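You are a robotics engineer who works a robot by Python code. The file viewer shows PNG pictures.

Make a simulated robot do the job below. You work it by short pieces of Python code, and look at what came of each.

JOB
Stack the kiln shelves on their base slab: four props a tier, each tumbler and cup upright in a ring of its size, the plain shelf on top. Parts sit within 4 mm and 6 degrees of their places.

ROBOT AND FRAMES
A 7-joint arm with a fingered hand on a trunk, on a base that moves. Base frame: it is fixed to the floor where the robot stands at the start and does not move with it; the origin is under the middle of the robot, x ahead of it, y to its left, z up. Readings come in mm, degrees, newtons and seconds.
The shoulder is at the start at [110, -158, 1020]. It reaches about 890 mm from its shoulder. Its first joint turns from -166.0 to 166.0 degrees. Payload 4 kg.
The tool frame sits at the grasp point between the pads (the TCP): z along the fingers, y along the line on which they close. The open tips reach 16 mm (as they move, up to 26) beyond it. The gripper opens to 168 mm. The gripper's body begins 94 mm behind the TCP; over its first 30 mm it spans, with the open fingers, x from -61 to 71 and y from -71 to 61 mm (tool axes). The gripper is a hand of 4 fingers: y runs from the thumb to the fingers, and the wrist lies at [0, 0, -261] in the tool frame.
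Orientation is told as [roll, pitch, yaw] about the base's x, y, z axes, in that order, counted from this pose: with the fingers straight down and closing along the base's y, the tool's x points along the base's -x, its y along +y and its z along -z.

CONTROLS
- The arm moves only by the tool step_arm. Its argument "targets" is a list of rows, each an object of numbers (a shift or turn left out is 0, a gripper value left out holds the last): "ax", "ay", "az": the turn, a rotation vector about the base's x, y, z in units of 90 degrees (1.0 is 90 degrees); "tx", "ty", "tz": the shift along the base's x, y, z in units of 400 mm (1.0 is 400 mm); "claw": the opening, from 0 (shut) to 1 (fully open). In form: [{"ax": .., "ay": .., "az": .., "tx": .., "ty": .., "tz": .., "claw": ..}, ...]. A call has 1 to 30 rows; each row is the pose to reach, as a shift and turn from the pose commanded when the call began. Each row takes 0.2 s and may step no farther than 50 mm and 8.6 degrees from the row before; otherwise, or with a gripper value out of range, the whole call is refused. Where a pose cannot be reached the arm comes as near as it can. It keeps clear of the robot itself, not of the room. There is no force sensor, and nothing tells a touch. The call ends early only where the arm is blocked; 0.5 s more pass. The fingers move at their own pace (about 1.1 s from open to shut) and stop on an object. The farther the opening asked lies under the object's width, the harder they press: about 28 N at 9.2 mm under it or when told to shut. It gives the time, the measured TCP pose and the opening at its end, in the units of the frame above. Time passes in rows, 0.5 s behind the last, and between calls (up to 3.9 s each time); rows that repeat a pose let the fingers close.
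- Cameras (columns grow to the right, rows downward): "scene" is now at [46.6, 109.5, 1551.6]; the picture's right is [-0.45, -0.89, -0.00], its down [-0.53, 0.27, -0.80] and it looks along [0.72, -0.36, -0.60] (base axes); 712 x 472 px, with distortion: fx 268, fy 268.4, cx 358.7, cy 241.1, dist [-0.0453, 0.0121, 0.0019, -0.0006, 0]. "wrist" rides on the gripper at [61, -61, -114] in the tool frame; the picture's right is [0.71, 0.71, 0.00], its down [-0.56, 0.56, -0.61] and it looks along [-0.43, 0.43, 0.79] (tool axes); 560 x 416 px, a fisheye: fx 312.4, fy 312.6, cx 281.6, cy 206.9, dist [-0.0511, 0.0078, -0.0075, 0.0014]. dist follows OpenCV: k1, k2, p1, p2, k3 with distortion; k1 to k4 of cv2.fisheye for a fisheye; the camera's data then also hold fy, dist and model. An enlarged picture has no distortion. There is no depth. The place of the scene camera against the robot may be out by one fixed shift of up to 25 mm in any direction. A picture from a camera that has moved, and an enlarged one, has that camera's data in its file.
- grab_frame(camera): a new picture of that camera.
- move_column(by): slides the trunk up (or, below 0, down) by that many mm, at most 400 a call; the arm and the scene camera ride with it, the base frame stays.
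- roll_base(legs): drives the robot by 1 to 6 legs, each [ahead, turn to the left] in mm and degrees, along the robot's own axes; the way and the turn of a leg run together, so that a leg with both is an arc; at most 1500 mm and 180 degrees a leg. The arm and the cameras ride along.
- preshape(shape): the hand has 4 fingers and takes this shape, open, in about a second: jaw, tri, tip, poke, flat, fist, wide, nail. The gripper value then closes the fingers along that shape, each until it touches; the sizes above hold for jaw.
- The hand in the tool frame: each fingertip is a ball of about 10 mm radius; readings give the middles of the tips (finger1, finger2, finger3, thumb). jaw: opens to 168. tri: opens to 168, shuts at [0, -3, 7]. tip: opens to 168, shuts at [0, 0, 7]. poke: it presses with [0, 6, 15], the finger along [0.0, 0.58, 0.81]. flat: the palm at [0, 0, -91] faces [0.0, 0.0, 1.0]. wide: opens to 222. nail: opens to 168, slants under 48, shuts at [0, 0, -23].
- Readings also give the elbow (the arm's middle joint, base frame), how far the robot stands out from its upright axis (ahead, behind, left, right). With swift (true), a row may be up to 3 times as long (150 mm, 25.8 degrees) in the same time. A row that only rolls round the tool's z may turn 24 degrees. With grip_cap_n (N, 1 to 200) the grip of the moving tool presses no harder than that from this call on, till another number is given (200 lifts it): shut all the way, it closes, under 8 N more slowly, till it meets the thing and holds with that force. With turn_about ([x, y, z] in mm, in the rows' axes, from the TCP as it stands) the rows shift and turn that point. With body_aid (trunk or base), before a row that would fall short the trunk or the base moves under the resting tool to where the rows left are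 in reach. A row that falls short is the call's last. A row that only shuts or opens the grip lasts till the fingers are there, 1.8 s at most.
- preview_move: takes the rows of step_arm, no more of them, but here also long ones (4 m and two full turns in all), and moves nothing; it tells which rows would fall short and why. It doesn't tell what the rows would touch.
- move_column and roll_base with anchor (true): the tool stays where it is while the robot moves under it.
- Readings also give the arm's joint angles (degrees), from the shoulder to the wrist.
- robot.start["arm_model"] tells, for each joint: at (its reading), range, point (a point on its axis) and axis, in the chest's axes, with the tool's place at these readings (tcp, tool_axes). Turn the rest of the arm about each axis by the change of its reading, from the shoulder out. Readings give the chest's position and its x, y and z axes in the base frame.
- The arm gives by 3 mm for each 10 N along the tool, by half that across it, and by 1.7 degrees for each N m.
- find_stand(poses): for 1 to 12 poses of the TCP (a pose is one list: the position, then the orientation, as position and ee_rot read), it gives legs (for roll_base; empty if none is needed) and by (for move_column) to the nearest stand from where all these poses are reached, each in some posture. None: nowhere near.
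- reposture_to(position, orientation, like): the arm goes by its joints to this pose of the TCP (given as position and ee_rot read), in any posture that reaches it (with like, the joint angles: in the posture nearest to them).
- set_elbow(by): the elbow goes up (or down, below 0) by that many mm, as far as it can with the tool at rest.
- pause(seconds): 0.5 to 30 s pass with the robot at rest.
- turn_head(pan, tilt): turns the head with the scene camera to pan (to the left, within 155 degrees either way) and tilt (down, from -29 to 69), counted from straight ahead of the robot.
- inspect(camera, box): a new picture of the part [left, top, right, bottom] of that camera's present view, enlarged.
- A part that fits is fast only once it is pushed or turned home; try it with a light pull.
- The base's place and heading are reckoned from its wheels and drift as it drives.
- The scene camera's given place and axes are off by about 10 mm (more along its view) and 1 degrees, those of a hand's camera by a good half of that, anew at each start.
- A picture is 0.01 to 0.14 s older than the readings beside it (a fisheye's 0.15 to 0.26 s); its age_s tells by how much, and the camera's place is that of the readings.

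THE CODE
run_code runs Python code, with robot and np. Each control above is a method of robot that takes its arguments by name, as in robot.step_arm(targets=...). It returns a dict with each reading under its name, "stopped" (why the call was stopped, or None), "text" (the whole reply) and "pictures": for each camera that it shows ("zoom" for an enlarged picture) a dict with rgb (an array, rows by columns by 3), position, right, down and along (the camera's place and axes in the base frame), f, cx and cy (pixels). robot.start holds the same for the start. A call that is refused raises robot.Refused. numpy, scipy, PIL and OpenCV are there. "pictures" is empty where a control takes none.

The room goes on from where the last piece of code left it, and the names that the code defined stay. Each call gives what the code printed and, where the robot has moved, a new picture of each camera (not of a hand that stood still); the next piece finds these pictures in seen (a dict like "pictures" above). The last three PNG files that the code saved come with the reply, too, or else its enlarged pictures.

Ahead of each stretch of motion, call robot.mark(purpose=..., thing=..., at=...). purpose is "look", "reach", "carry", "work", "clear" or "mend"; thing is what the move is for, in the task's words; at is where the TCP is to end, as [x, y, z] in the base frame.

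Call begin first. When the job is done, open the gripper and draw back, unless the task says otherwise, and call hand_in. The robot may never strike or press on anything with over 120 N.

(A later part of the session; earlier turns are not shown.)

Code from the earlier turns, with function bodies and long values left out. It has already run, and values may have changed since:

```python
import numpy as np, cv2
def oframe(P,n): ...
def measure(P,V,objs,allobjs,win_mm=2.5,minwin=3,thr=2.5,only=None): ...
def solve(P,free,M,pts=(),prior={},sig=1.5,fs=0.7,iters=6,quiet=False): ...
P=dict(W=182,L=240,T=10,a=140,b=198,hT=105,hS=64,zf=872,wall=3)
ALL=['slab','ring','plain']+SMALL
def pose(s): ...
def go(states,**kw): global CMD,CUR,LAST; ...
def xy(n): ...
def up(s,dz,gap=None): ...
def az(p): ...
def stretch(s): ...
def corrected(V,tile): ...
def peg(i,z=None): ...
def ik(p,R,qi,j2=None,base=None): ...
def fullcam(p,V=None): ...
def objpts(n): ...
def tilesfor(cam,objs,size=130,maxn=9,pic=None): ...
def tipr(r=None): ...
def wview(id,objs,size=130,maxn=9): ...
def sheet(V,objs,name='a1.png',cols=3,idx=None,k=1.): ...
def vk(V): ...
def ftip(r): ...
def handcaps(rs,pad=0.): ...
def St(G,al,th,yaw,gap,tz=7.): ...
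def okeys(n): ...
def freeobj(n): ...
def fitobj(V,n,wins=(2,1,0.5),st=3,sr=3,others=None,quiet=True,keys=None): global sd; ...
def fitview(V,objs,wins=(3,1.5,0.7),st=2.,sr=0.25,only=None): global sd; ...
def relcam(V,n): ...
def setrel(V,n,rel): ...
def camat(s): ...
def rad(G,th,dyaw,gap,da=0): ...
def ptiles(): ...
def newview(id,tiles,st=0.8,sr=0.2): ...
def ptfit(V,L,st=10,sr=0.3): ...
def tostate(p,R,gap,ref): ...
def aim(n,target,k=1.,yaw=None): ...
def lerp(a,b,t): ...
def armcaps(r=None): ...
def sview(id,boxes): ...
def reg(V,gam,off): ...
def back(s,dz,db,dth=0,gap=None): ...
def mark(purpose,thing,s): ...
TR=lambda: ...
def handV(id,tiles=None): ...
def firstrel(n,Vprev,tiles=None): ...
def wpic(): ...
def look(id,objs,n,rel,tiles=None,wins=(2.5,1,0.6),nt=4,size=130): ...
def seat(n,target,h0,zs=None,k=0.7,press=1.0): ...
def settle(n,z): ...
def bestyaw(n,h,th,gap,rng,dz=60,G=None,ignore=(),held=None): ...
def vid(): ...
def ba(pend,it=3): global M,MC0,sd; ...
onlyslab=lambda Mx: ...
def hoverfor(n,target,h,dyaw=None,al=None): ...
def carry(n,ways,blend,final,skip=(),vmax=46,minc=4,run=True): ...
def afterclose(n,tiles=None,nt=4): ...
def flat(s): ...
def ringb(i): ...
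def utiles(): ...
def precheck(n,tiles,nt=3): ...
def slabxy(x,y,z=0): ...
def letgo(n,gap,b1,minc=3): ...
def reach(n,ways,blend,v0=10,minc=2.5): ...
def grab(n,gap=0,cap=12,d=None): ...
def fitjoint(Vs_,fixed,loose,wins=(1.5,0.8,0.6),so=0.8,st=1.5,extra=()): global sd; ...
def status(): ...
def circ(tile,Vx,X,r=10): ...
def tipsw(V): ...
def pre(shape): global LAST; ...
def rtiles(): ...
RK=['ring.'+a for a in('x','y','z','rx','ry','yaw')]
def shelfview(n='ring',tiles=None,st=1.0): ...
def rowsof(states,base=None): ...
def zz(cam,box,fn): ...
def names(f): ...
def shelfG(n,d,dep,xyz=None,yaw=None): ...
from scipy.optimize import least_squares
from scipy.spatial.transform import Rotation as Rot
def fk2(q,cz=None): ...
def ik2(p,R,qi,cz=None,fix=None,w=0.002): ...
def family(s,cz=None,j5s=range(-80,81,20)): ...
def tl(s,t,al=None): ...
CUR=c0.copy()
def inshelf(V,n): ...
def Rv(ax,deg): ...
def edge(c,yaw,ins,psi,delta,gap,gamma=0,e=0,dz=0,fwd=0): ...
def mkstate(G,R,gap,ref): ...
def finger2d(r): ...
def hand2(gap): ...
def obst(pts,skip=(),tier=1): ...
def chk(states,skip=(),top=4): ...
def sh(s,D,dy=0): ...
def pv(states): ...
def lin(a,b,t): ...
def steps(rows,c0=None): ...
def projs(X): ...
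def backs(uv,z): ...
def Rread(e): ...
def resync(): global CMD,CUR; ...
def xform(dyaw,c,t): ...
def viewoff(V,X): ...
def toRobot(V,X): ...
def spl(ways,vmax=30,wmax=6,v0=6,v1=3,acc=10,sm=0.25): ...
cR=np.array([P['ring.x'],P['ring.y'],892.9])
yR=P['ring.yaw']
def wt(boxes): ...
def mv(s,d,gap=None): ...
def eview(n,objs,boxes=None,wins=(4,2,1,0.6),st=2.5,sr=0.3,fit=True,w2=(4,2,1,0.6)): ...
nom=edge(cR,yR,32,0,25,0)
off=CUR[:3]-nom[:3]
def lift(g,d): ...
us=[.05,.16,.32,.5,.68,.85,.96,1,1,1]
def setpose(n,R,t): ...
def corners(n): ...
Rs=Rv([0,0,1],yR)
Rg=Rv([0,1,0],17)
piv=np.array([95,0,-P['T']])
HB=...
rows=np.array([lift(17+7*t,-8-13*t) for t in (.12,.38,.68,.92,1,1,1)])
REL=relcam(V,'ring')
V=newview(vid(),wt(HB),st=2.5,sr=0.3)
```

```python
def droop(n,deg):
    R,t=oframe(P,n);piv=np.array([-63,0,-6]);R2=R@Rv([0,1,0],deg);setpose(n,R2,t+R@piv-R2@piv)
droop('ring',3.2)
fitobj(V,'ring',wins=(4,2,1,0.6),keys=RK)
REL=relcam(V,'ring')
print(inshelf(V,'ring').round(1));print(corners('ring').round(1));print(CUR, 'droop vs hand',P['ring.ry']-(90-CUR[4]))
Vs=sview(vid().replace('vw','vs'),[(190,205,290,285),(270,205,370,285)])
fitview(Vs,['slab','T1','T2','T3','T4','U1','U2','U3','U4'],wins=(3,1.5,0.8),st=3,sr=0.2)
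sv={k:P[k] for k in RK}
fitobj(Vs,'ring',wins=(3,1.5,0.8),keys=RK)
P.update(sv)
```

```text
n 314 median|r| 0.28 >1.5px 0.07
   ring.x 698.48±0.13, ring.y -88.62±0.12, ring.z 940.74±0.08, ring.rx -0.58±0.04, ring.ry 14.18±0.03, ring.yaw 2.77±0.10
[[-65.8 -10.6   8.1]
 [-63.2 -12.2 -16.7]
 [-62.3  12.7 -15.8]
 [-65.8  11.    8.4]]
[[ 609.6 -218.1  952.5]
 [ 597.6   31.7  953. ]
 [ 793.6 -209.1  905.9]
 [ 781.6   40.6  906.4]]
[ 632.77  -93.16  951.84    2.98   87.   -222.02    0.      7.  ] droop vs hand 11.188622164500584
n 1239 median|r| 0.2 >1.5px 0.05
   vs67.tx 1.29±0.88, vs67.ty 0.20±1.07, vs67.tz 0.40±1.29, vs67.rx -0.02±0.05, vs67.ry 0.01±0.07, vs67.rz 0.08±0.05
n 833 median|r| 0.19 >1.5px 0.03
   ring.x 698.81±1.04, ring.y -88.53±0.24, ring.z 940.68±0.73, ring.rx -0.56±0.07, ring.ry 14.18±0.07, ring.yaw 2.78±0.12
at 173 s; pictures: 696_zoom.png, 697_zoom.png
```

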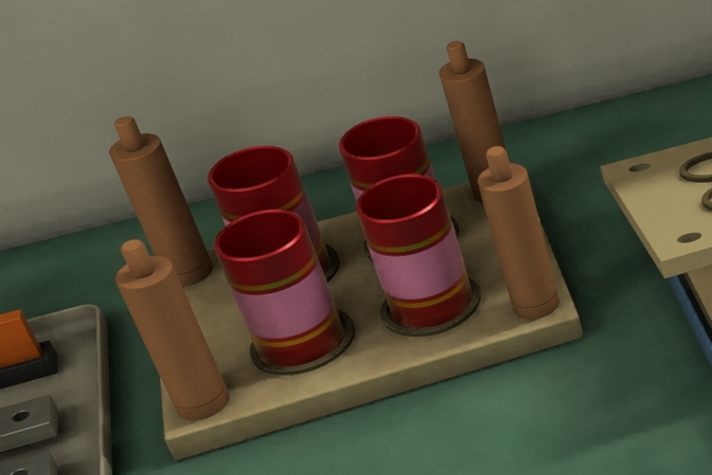

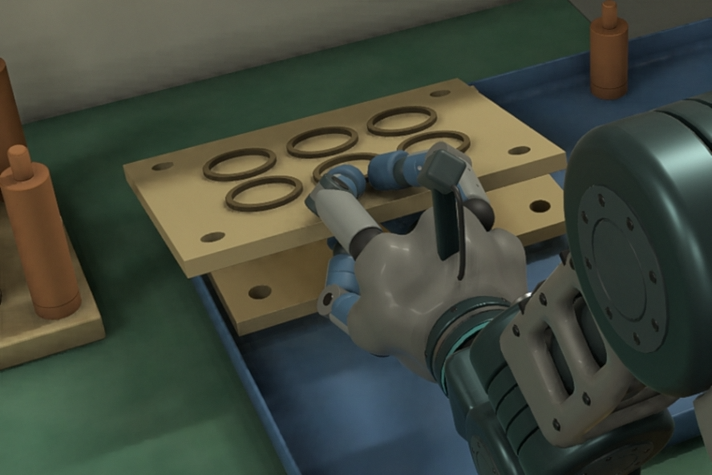

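```python
def held(n):
    R,t=oframe(P,n);Rt=pose(CUR)[1];return (Rt.T@R,Rt.T@(t-CUR[:3]))
def forplate(H,c,yaw,pitch=0.):
    Rp=Rv([0,0,1],yaw)@Rv([0,1,0],pitch);Rt=Rp@H[0].T
    return mkstate(np.array(c)-Rt@H[1],Rt,CUR[6],CUR)
def predict(n,H):
    Rt=pose(CUR)[1];setpose(n,Rt@H[0],CUR[:3]+Rt@H[1])
H=held('ring')
pins=np.array([[P[n+'.x'],P[n+'.y']] for n in('T1','T2','T3','T4')]);print(pins,pins.mean(0),P['slab.x'],P['slab.y'],P['slab.yaw'])
yS=P['slab.yaw'];cS=np.array([P['slab.x'],P['slab.y'],871.2+105.16+P['T']])
U=forplate(H,[730,-80,1040],yS)
Hv=forplate(H,cS+[0,0,38],yS);Se=forplate(H,cS,yS)
print(U,Hv,Se)
rows=spl([U],vmax=20,wmax=3,v0=4,v1=3,acc=5)
print(len(rows),steps(rows),chk([mv(s,0,14) for s in rows],skip=('ring',)),pv(np.vstack([rows,up(Hv,14),Se])))
print(chk([mv(Se,0,14),mv(Se,0,24)],skip=('ring',)))
go(np.vstack([rows,rows[-1],rows[-1]]))
predict('ring',H)
V=newview(vid(),wt(HB[:6]),st=2.5,sr=0.3);setrel(V,'ring',REL)
fitobj(V,'ring',wins=(6,4,2,1,0.6),keys=RK);REL=relcam(V,'ring')
print(inshelf(V,'ring').round(1),'droop vs hand',P['ring.ry']-(90-CUR[4]))
sheet(V,['ring'],'a1.png')
```

```text
[[698.27 308.82]
 [710.33 105.27]
 [853.49 112.38]
 [842.55 316.82]] [776.16 210.82] 775.4625434969772 211.30927690803475 3.0564727237613027
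[ 663.6   -84.91 1034.61    3.28  101.2  -221.56    0.      7.  ] [ 709.07  206.4  1020.62    3.28  101.2  -221.56    0.      7.  ] [ 709.07  206.4   982.62    3.28  101.2  -221.56    0.      7.  ]
8 (np.float64(16.79168251810131), np.float64(2.7372646995059067)) [('S1', (19.2, 0)), ('plain', (47.7, 0)), ('floor', (56.3, 0)), ('T2', (154.9, 7))] every row is in reach
[('U1', (0.9, 1)), ('U2', (2.3, 1)), ('floor', (23.0, 0)), ('T2', (45.1, 1))]
t 176.1 stopped None | cmd [ 656.75  -85.3  1033.25] | read-cmd [ 0.65  1.2  -0.55] [0.03 0.42 0.06] | fk-cmd [-136.25 -325.5   285.61] [-76.19  -0.47 -24.17]
   gap 24.0 [[15.7, -0.5, 5.1], [-0.5, 18.9, 2.8], [-17.8, 0.0, 4.0], [0.7, -16.0, 5.2]] q [48.2, -50.7, 58.1, 89.7, 4.0, -68.8, 138.3] chest z 1100.3
   NOTE ["joints allow a turn about the tool's z of: [90.0, -310.0]"]
n 306 median|r| 0.31 >1.5px 0.07
   ring.x 727.58±0.14, ring.y -82.19±0.12, ring.z 1038.82±0.05, ring.rx -0.04±0.04, ring.ry 0.26±0.03, ring.yaw 3.20±0.11
[[-65.7 -10.2   8.4]
 [-62.9 -12.6 -16.7]
 [-62.   13.  -15.4]
 [-65.7  11.3   8.7]] droop vs hand 11.458950873626621
at 176 s; pictures: scene, wrist, a1.png
```

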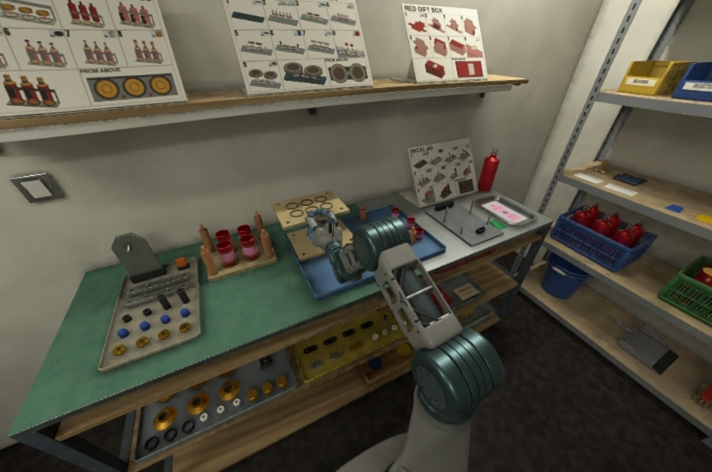

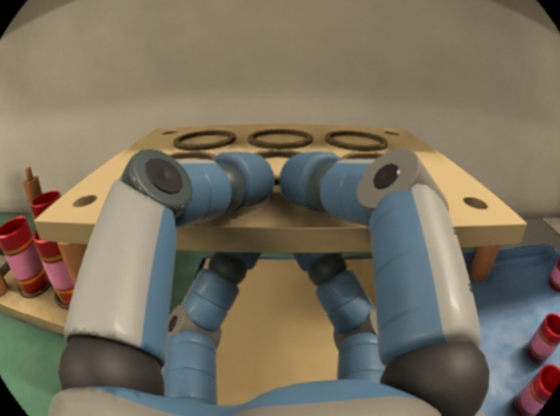

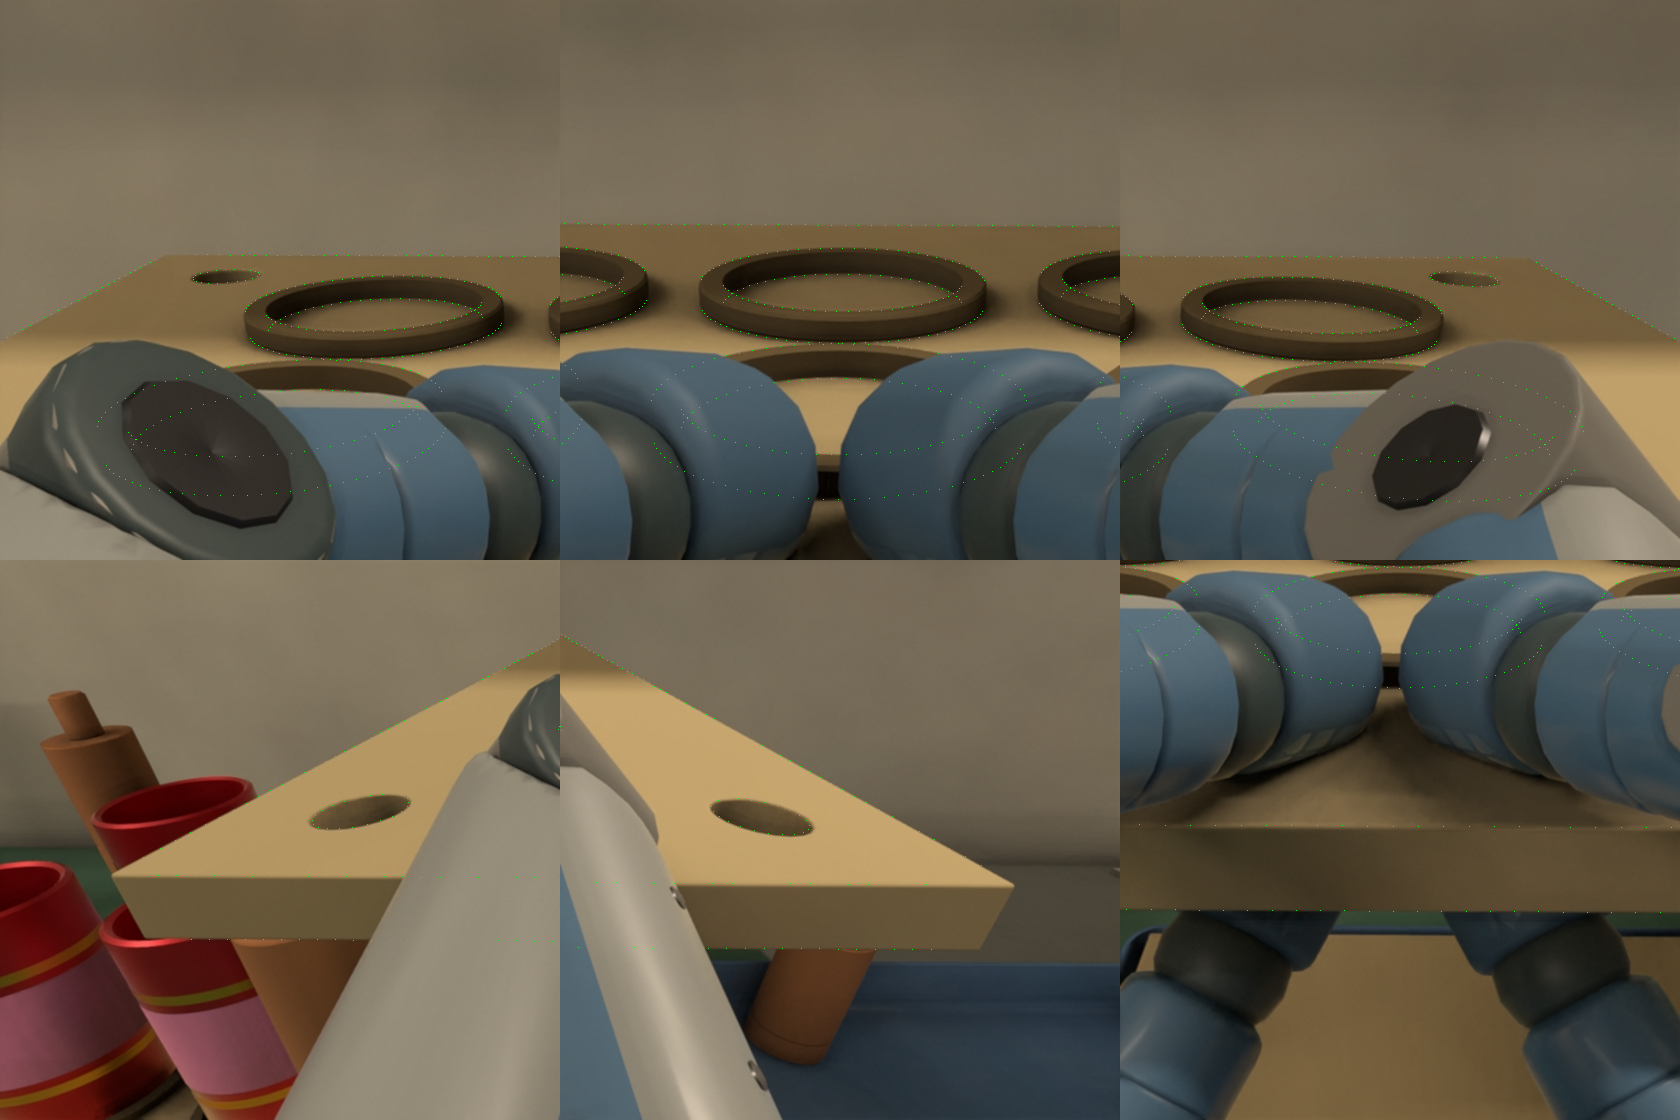

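```python
H=(held('ring')[0],H[1])
Hv=forplate(H,cS+[0.5,-0.3,29],yS)
Wa=forplate(H,cS+[-38,-70,50],yS);Wb=forplate(H,cS+[-8,-8,44],yS)
rows=spl([Wa,Wb,Hv],vmax=30,wmax=3,v0=4,v1=3,acc=5,sm=0.6)
print(len(rows),steps(rows),chk([mv(s,0,14) for s in rows],skip=('ring',)),pv(rows))
print(rows[:,:3].round(0))
assert chk([mv(s,0,14) for s in rows],skip=('ring',))[0][1][0]>10
go(np.vstack([rows,rows[-1],rows[-1]]))
predict('ring',H)
STK=['slab','T1','T2','T3','T4','U1','U2','U3','U4']
V=newview(vid(),wt(HB[:6]+[(0,230,150,380),(410,230,560,380),(190,240,370,400)]),st=2.5,sr=0.3);setrel(V,'ring',REL)
fitview(V,STK,wins=(4,2,1,0.6),st=2.5,sr=0.3);setrel(V,'ring',REL)
fitobj(V,'ring',wins=(3,2,1,0.6),keys=RK);REL=relcam(V,'ring')
print(inshelf(V,'ring').round(1),'droop vs hand',P['ring.ry']-(90-CUR[4]))
sheet(V,['ring']+STK,'a1.png')
z1=zz('scene',[180,180,300,290],'z1.png')
```

```text
15 (np.float64(29.98460307792688), np.float64(0.04028530254074345)) [('U1', (21.7, 14)), ('U2', (22.2, 14)), ('T2', (30.2, 8)), ('T1', (49.4, 14))] every row is in reach
[[ 664.  -78. 1035.]
 [ 664.  -67. 1034.]
 [ 665.  -50. 1034.]
 [ 665.  -29. 1034.]
 [ 666.   -3. 1034.]
 [ 667.   27. 1033.]
 [ 668.   57. 1033.]
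 [ 669.   87. 1033.]
 [ 670.  117. 1033.]
 [ 676.  146. 1031.]
 [ 687.  169. 1029.]
 [ 695.  187. 1027.]
 [ 702.  199. 1023.]
 [ 707.  204. 1016.]
 [ 710.  206. 1011.]]
t 180.1 stopped None | cmd [ 702.73  205.89 1009.92] | read-cmd [ 0.17  0.31 -0.12] [-0.06  0.33 -0.15] | fk-cmd [  26.7  -436.7   279.61] [-68.36   8.14 -26.11]
   gap 23.9 [[15.7, -0.5, 5.1], [-0.3, 19.2, 4.3], [-18.7, -0.1, 4.2], [-0.5, -14.0, 5.3]] q [-36.0, 21.9, 70.9, 69.5, 26.3, -59.2, 155.2] chest z 1099.2
   NOTE ["joints allow a turn about the tool's z of: [30.0, -340.0]"]
n 201 median|r| 0.25 >1.5px 0.06
   vw69.tx 0.58±0.41, vw69.ty 1.26±0.48, vw69.tz 1.11±1.06, vw69.rx 0.04±0.11, vw69.ry -0.13±0.17, vw69.rz 0.17±0.09
n 324 median|r| 0.3 >1.5px 0.08
   ring.x 775.36±0.14, ring.y 211.75±0.12, ring.z 1016.45±0.05, ring.rx -0.06±0.04, ring.ry -0.22±0.03, ring.yaw 3.30±0.11
[[-66.5 -10.4   8. ]
 [-62.3 -13.  -17. ]
 [-62.5  13.6 -16.4]
 [-65.8  10.6   6.1]] droop vs hand 11.247940682130746
at 180 s; pictures: scene, wrist, a1.png, z1.png
```

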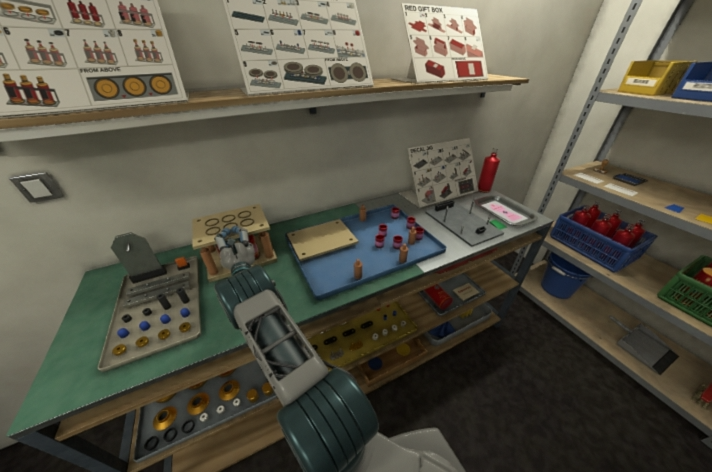

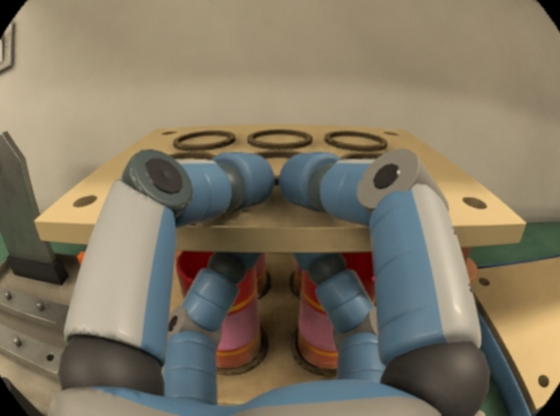

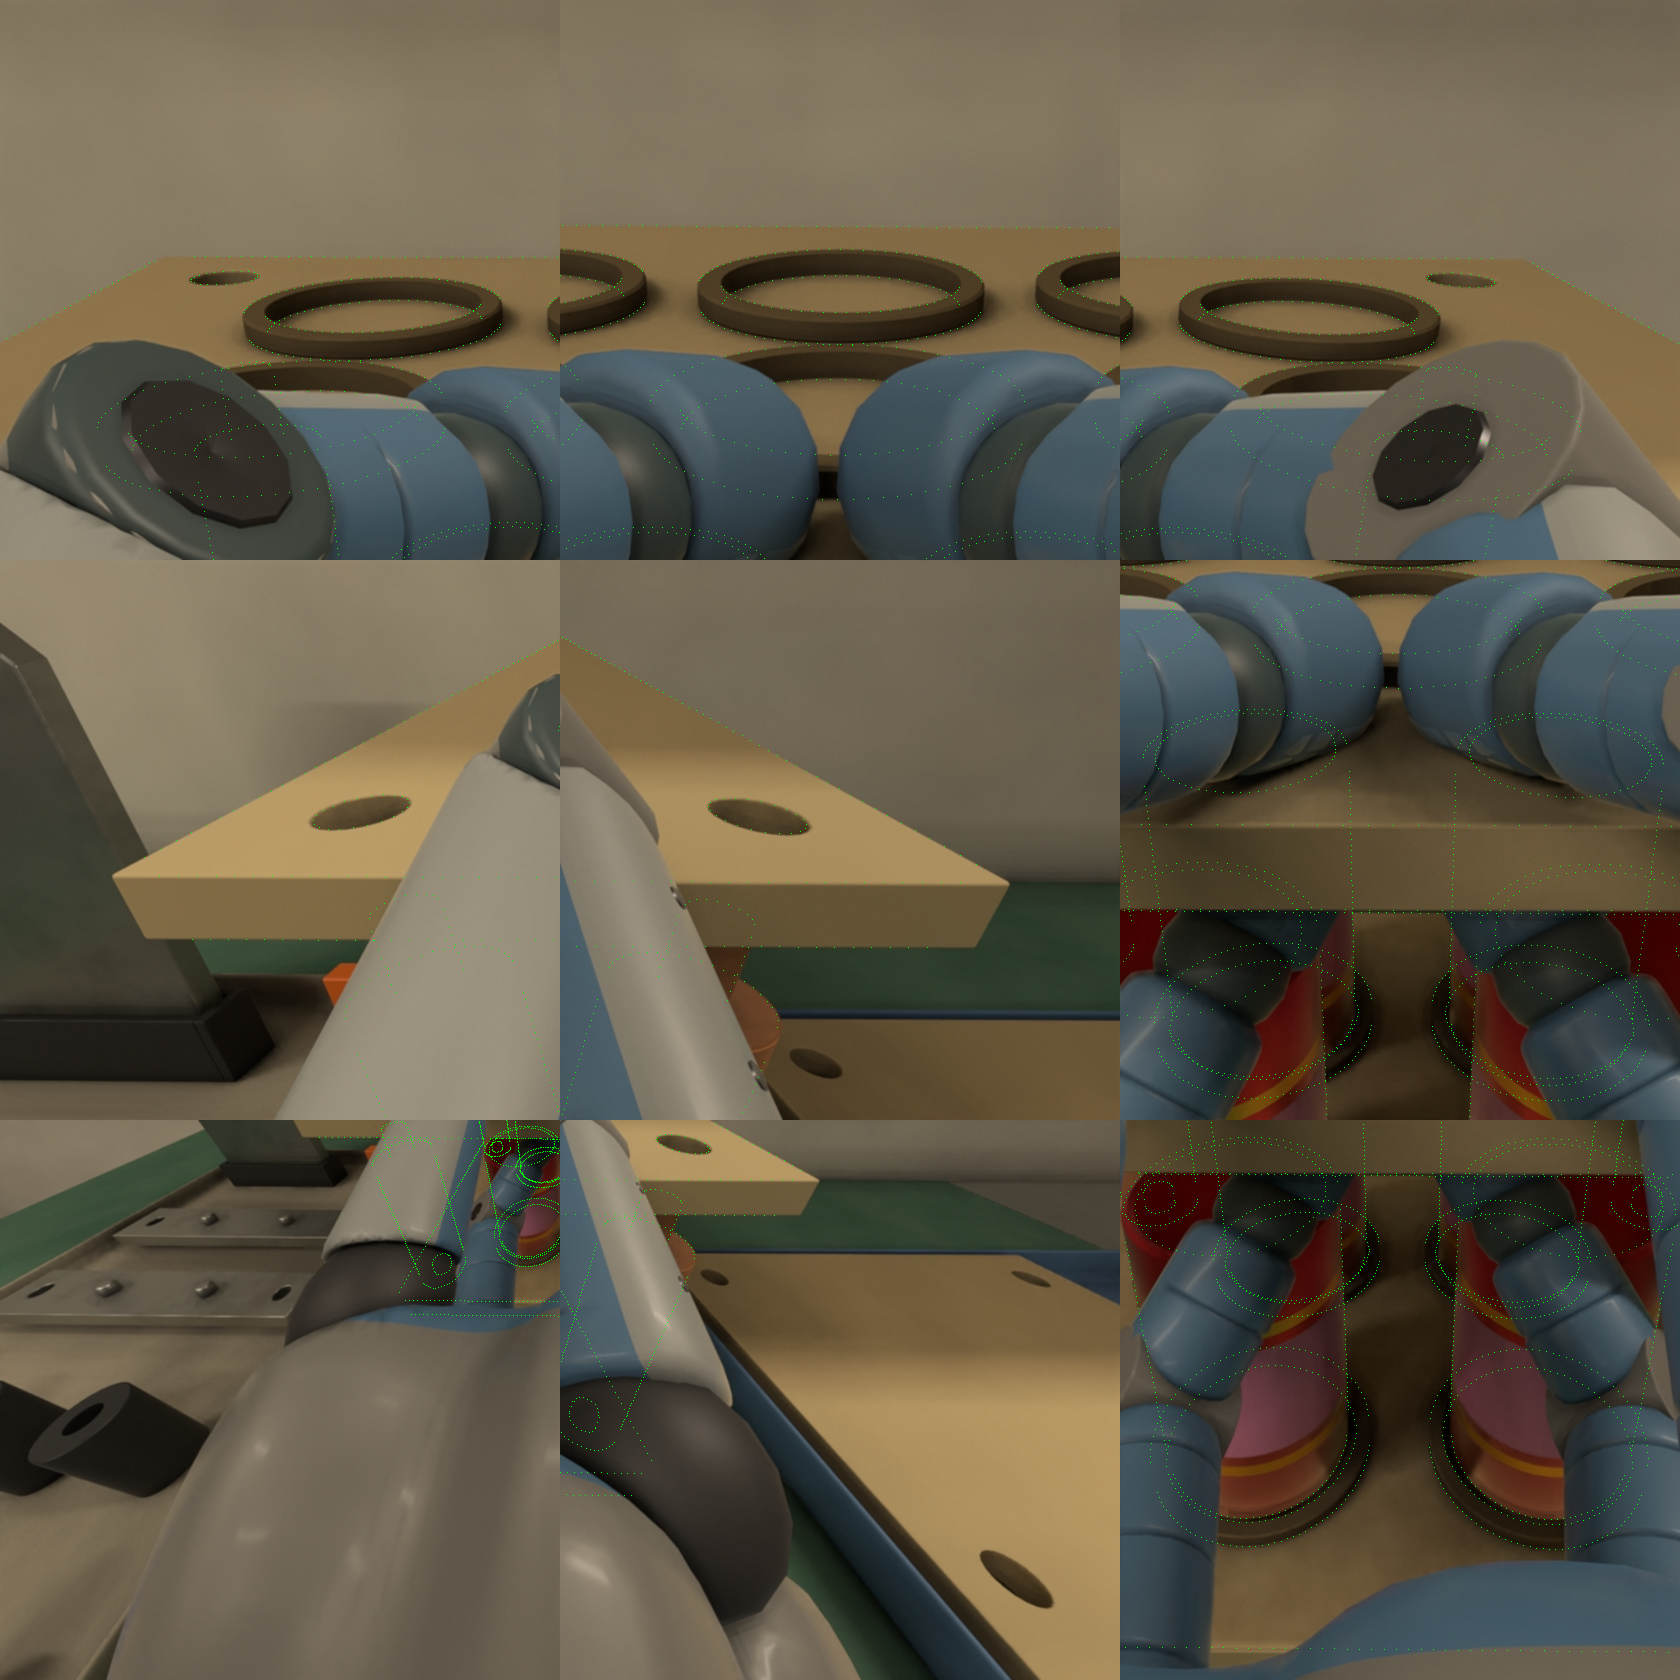

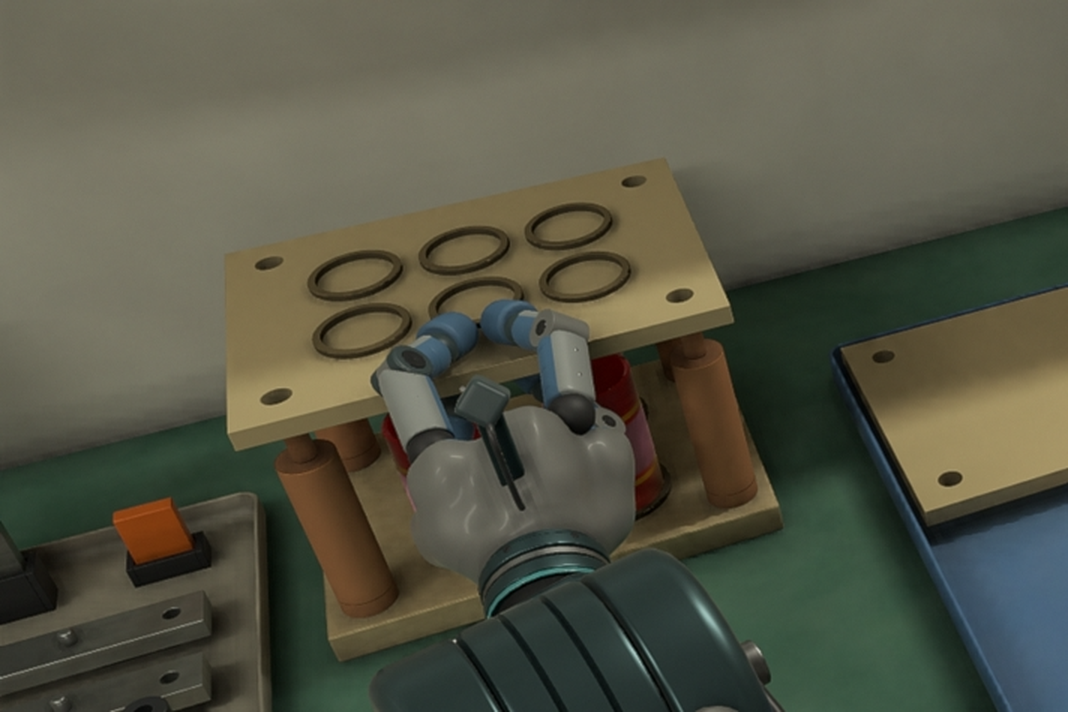

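```python
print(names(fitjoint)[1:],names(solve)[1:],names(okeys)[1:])
SB=[(180,195,260,255),(215,195,295,255),(185,230,265,290),(215,225,295,285)]
Vs=sview(vid().replace('vw','vs'),SB)
def joint(Vl,fixed,n,wins=(2,1,0.7,0.6),extra={}):
    keys=[n+k for k in('.x','.y','.z','.rx','.ry','.yaw')]
    for w in wins:
        M=[]
        for V_ in Vl: M+=list(measure(P,V_,fixed+[n],ALL,win_mm=w))
        free=keys+[V_['id']+s for V_ in Vl for s in('.tx','.ty','.tz','.rx','.ry','.rz')]+list(extra)
        pr={V_['id']+s:(0.,2.5 if s[1]=='t' else .25) for V_ in Vl for s in('.tx','.ty','.tz','.rx','.ry','.rz')};pr.update(extra)
        out=solve(P,free,M,prior=pr,quiet=(w!=wins[-1]))
    print({k:round(float(P[k]),2) for k in keys});return out
def holes(n,props):
    R,t=oframe(P,n);hs=np.array([[x,y,-P['T']] for x,y in((72,102),(72,-102),(-72,-102),(-72,102))])@R.T+t
    out=[]
    for h_,m in zip(hs,props):
        Rp,tp=oframe(P,m);top=tp+Rp@[0,0,(P['hT'] if m[0]=='T' else P['hS'])+19];out.append(h_-top)
    return np.array(out)
fitview(Vs,STK,wins=(3,1.5,0.8),st=2.5,sr=0.25)
print(type(measure(P,Vs,['ring'],ALL)))
o=joint([V,Vs],STK,'ring')
print(holes('ring',['T4','T3','T2','T1']).round(2))
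print({k:round(P[k],2) for k in P if k[0]=='T' and '.' in k})
sheet(Vs,['ring']+STK,'a1.png',cols=2)
```

```text
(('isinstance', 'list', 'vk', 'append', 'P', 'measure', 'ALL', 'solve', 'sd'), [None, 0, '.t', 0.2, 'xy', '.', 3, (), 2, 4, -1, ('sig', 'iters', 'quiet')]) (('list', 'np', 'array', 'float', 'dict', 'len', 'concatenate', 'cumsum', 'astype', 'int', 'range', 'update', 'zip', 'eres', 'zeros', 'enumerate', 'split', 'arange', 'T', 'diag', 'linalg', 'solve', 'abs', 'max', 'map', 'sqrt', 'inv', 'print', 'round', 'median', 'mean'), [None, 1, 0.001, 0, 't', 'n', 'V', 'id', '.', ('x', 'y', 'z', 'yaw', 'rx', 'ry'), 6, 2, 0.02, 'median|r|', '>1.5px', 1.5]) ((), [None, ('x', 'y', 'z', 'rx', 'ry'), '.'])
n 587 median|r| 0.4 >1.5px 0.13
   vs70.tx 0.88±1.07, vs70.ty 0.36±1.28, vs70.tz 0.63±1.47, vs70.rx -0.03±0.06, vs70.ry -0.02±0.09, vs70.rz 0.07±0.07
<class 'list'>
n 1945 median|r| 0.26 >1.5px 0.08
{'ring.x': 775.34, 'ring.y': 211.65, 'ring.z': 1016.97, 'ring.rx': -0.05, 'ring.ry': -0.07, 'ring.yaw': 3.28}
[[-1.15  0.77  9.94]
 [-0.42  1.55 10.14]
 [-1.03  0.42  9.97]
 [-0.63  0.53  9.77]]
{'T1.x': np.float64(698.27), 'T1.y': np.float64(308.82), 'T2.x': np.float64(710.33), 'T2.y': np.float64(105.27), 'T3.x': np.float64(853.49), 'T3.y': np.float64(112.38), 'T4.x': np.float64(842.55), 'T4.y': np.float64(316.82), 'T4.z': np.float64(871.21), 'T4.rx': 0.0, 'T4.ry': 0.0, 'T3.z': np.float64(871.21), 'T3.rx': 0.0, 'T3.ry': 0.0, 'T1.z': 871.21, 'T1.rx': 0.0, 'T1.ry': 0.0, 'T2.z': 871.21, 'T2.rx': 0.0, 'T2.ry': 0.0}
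at 180 s; pictures: a1.png
```

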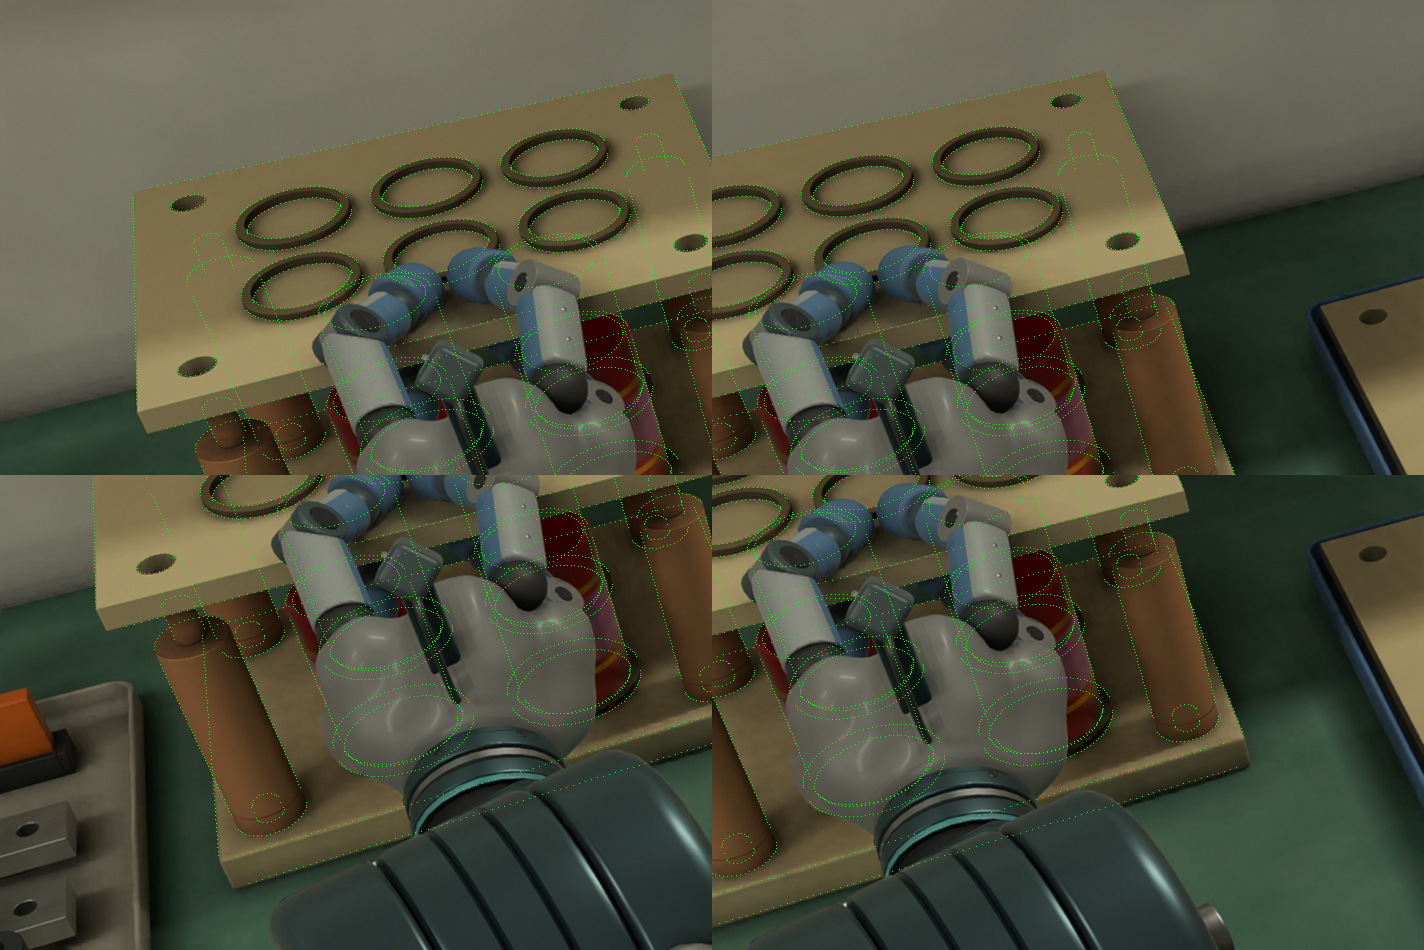

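```python
def correct(n,props,dz,level=True):
    """state that brings the held shelf's holes over the pins, dz lower"""
    R,t=oframe(P,n);d=holes(n,props)
    hs=np.array([[72,102],[72,-102],[-72,-102],[-72,102]])@R[:2,:2].T
    dy=-np.degrees((hs[:,0]*d[:,1]-hs[:,1]*d[:,0]).sum()/(hs**2).sum())
    yaw=np.degrees(np.arctan2(R[1,0],R[0,0]))+dy
    s=forplate(held(n),t-np.r_[d[:,:2].mean(0),dz],yaw)
    return s
def meas(n,props,fixed,REL,wb,sb):
    V=newview(vid(),wt(wb),st=2.5,sr=0.3);setrel(V,n,REL)
    fitview(V,fixed,wins=(3,1.5,0.7),st=2.5,sr=0.3);setrel(V,n,REL)
    fitobj(V,n,wins=(4,2,1,0.6),keys=[n+k for k in('.x','.y','.z','.rx','.ry','.yaw')])
    Vs=sview(vid().replace('vw','vs'),sb);fitview(Vs,fixed,wins=(3,1.5,0.8),st=2.5,sr=0.25)
    joint([V,Vs],fixed,n)
    print(holes(n,props).round(2));print('tips',inshelf(V,n).round(1).tolist(),'droop',round(P[n+'.ry']-(90-CUR[4]),2))
    return V,Vs,relcam(V,n)
TP=['T4','T3','T2','T1'];WB=HB[:6]+[(410,230,560,380),(190,240,370,400)]
REL=relcam(V,'ring')
s1=correct('ring',TP,8);print(s1-CUR)
c0=CUR.copy();a=lin(c0,s1,1);a[2]=c0[2]-3
go([a,s1,s1,s1])
V,Vs,REL=meas('ring',TP,STK,REL,WB,SB)
```

```text
[ 0.79 -0.67 -7.92 -0.13 -0.06 -0.19  0.    0.  ]
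t 181.4 stopped None | cmd [ 703.52  205.24 1002.01] | read-cmd [-0.02  1.16  0.49] [-0.11  0.26 -0.03] | fk-cmd [  29.4  -439.15  282.05] [-68.2    8.19 -26.18]
   gap 23.9 [[15.5, 0.3, 4.2], [-0.3, 19.2, 4.3], [-18.7, -0.1, 4.2], [-0.5, -14.0, 5.3]] q [-35.9, 21.8, 72.3, 68.3, 26.5, -59.5, 155.4] chest z 1099.2
   NOTE ["joints allow a turn about the tool's z of: [30.0, -340.0]"]
n 166 median|r| 0.38 >1.5px 0.17
   vw71.tx 2.02±0.79, vw71.ty 2.33±0.57, vw71.tz -2.00±1.17, vw71.rx -0.05±0.14, vw71.ry -0.01±0.24, vw71.rz 0.19±0.12
n 333 median|r| 0.33 >1.5px 0.08
   ring.x 775.61±0.14, ring.y 211.60±0.12, ring.z 1007.06±0.05, ring.rx -0.14±0.04, ring.ry -0.12±0.03, ring.yaw 3.22±0.10
n 532 median|r| 0.46 >1.5px 0.13
   vs72.tx 1.08±1.11, vs72.ty 0.45±1.42, vs72.tz 1.33±1.54, vs72.rx -0.03±0.06, vs72.ry 0.01±0.09, vs72.rz 0.06±0.08
n 1692 median|r| 0.5 >1.5px 0.18
{'ring.x': 773.8, 'ring.y': 211.55, 'ring.z': 1009.17, 'ring.rx': -0.2, 'ring.ry': -0.26, 'ring.yaw': 3.19}
[[-2.49  0.53  2.09]
 [-2.07  1.3   2.85]
 [-2.69  0.38  2.21]
 [-1.98  0.52  1.45]]
tips [[-67.2, -10.6, 6.9], [-62.3, -12.7, -17.1], [-62.5, 13.9, -16.4], [-65.8, 10.8, 6.0]] droop 11.14
at 181 s; pictures: scene, wrist, 734_zoom.png, 735_zoom.png, 736_zoom.png
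```

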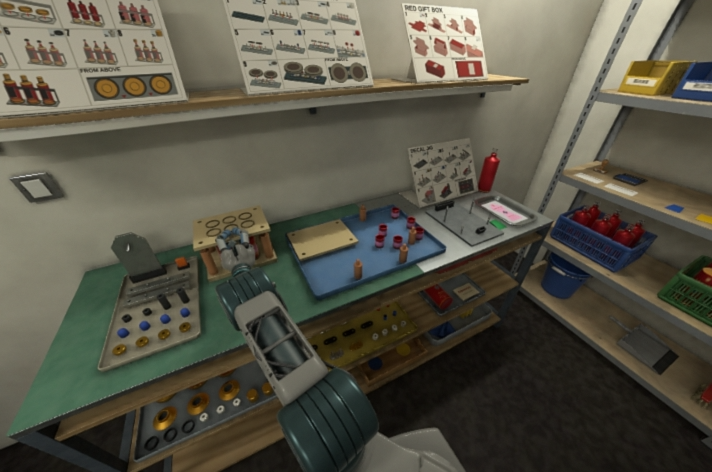

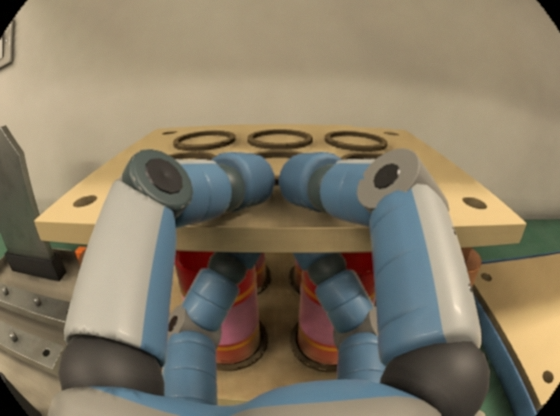

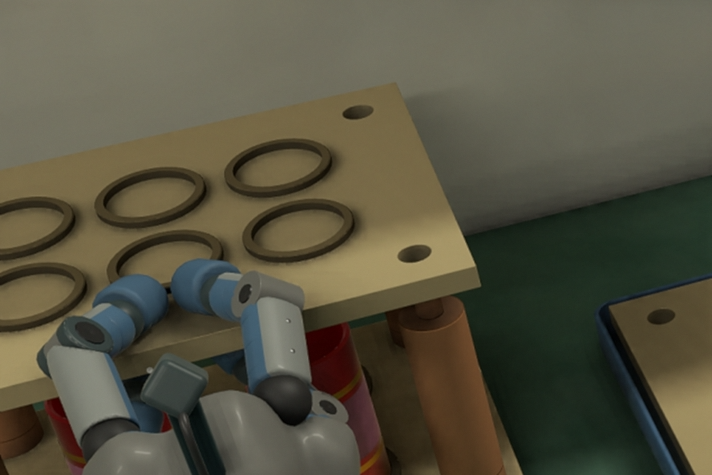

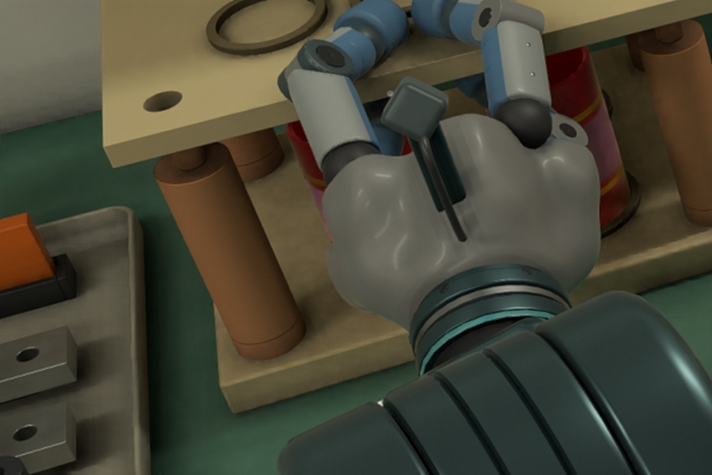

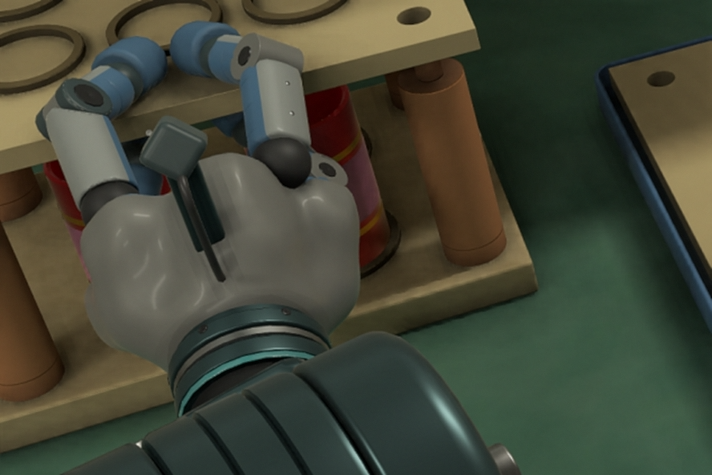

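```python
VK=('.tx','.ty','.tz','.rx','.ry','.rz')
for k in VK: P[V['id']+k]=P['vw69'+k];P[Vs['id']+k]=P['vs70'+k]
print([round(P['vw69'+k],2) for k in VK],[round(P['vs70'+k],2) for k in VK])
setrel(V,'ring',REL);fitobj(V,'ring',wins=(2,1,0.6),keys=RK)
joint([V,Vs],STK,'ring',wins=(2,1.5,1,0.7,0.6))
print(holes('ring',TP).round(2));print([round(P[V['id']+k],2) for k in VK],[round(P[Vs['id']+k],2) for k in VK])
REL=relcam(V,'ring')
sheet(Vs,['ring']+STK,'a1.png',cols=2)
```

```text
[0.65, 1.28, 2.16, 0.05, 0.02, 0.14] [0.47, -0.04, 0.51, -0.03, -0.03, 0.09]
n 333 median|r| 0.33 >1.5px 0.08
   ring.x 774.22±0.14, ring.y 210.47±0.12, ring.z 1011.14±0.05, ring.rx -0.04±0.04, ring.ry -0.09±0.03, ring.yaw 3.17±0.10
n 1900 median|r| 0.28 >1.5px 0.08
{'ring.x': 775.72, 'ring.y': 211.44, 'ring.z': 1010.22, 'ring.rx': -0.04, 'ring.ry': -0.07, 'ring.yaw': 3.24}
[[-0.69  0.52  3.21]
 [-0.1   1.29  3.38]
 [-0.72  0.26  3.21]
 [-0.17  0.38  3.03]]
[2.11, 2.04, 1.34, 0.04, 0.04, 0.21] [1.12, 0.04, 1.77, -0.02, 0.04, 0.08]
at 181 s; pictures: a1.png
```

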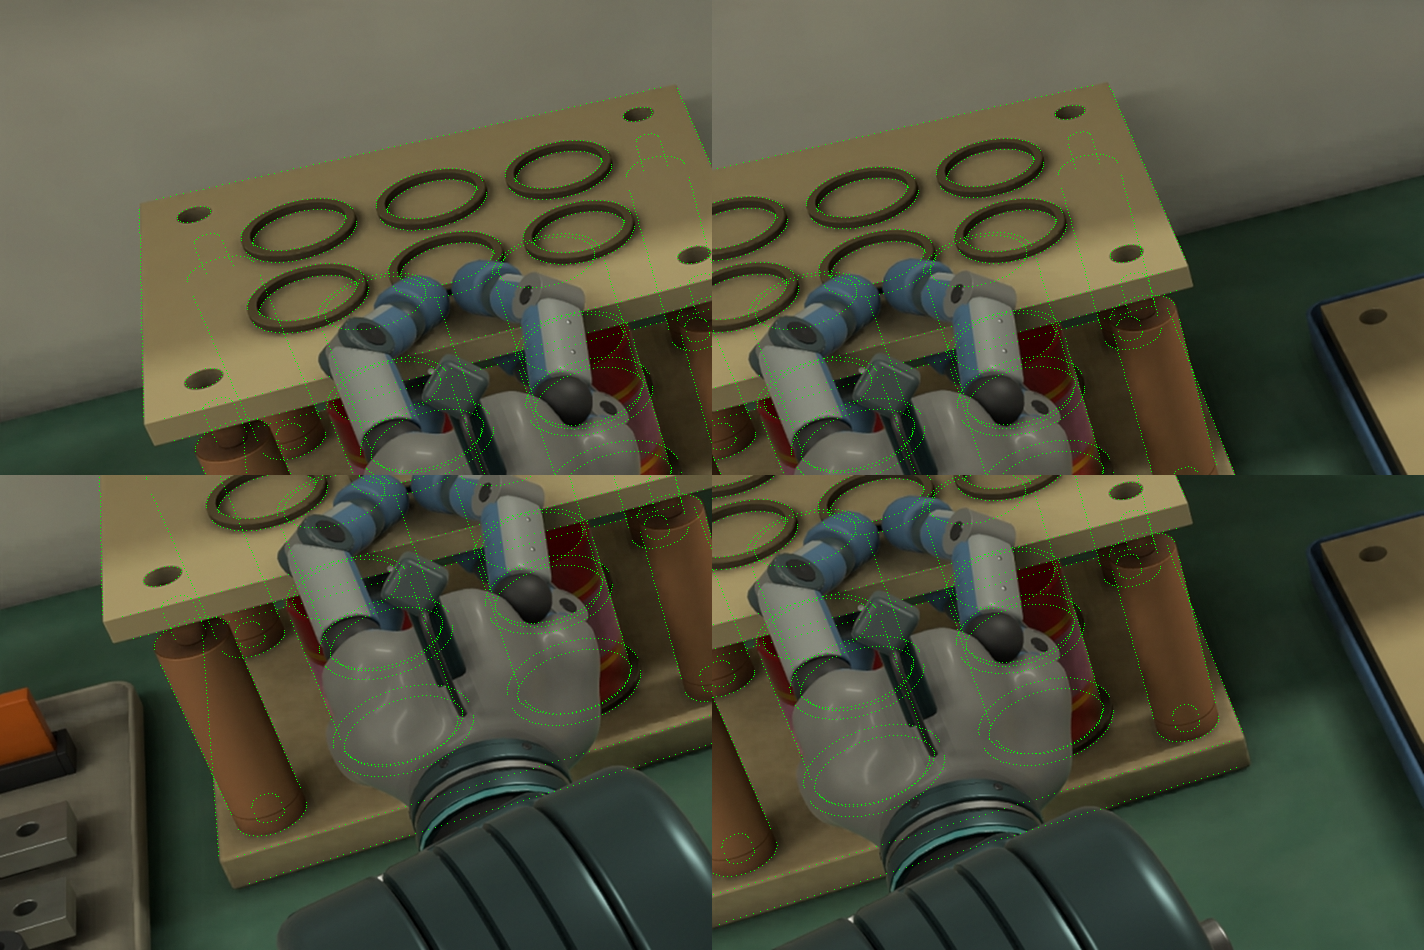

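```python
def meas(n,props,fixed,REL,wb,sb,prev=None):
    Vn=newview(vid(),wt(wb),st=2.5,sr=0.3);Vsn=sview(vid().replace('vw','vs'),sb)
    if prev:
        for k in VK: P[Vn['id']+k]=P[prev[0]['id']+k];P[Vsn['id']+k]=P[prev[1]['id']+k]
    else:
        setrel(Vn,n,REL);fitview(Vn,fixed,wins=(3,1.5,0.7),st=1.5,sr=0.2);fitview(Vsn,fixed,wins=(3,1.5,0.8),st=2.5,sr=0.25)
    setrel(Vn,n,REL)
    fitobj(Vn,n,wins=(4,2,1,0.6),keys=[n+k for k in('.x','.y','.z','.rx','.ry','.yaw')])
    joint([Vn,Vsn],fixed,n,wins=(2,1.5,1,0.7,0.6))
    print(holes(n,props).round(2));print('tips',inshelf(Vn,n).round(1).tolist(),'droop',round(P[n+'.ry']-(90-CUR[4]),2))
    return Vn,Vsn,relcam(Vn,n)
s1=correct('ring',TP,11);print(s1-CUR)
c0=CUR.copy();rows=[]
for dz in (1.5,4,7.5,11,11,11):
    a=s1.copy();a[2]=c0[2]-dz;rows.append(a)
go(rows)
V,Vs,REL=meas('ring',TP,STK,REL,WB,SB,(V,Vs))
z1=zz('scene',[185,195,295,285],'z1.png')
```

```text
[  0.4   -0.51 -10.92  -0.09  -0.06  -0.14   0.     0.  ]
t 183.2 stopped None | cmd [703.92 204.74 991.02] | read-cmd [ 0.28  1.26 -0.22] [-0.15  0.19  0.05] | fk-cmd [  34.35 -443.69  282.8 ] [-67.93   8.44 -26.24]
   gap 24.0 [[15.5, 0.3, 4.2], [-0.3, 19.2, 4.3], [-18.7, -0.1, 4.2], [0.8, -14.7, 3.9]] q [-35.9, 21.9, 74.6, 66.3, 26.7, -59.7, 155.7] chest z 1099.2
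   NOTE ["joints allow a turn about the tool's z of: [30.0, -340.0]"]
n 329 median|r| 0.29 >1.5px 0.07
   ring.x 776.71±0.14, ring.y 211.32±0.12, ring.z 997.31±0.05, ring.rx 0.01±0.04, ring.ry -0.23±0.03, ring.yaw 3.28±0.10
n 1807 median|r| 0.29 >1.5px 0.06
{'ring.x': 775.8, 'ring.y': 211.24, 'ring.z': 999.06, 'ring.rx': 0.02, 'ring.ry': -0.18, 'ring.yaw': 3.22}
[[-0.57  0.31 -7.71]
 [-0.03  1.08 -7.76]
 [-0.64  0.08 -8.22]
 [-0.06  0.21 -8.17]]
tips [[-67.1, -11.1, 7.4], [-62.3, -13.3, -16.6], [-62.4, 13.4, -16.0], [-67.3, 9.9, 7.6]] droop 11.16
at 183 s; pictures: scene, wrist, z1.png
```

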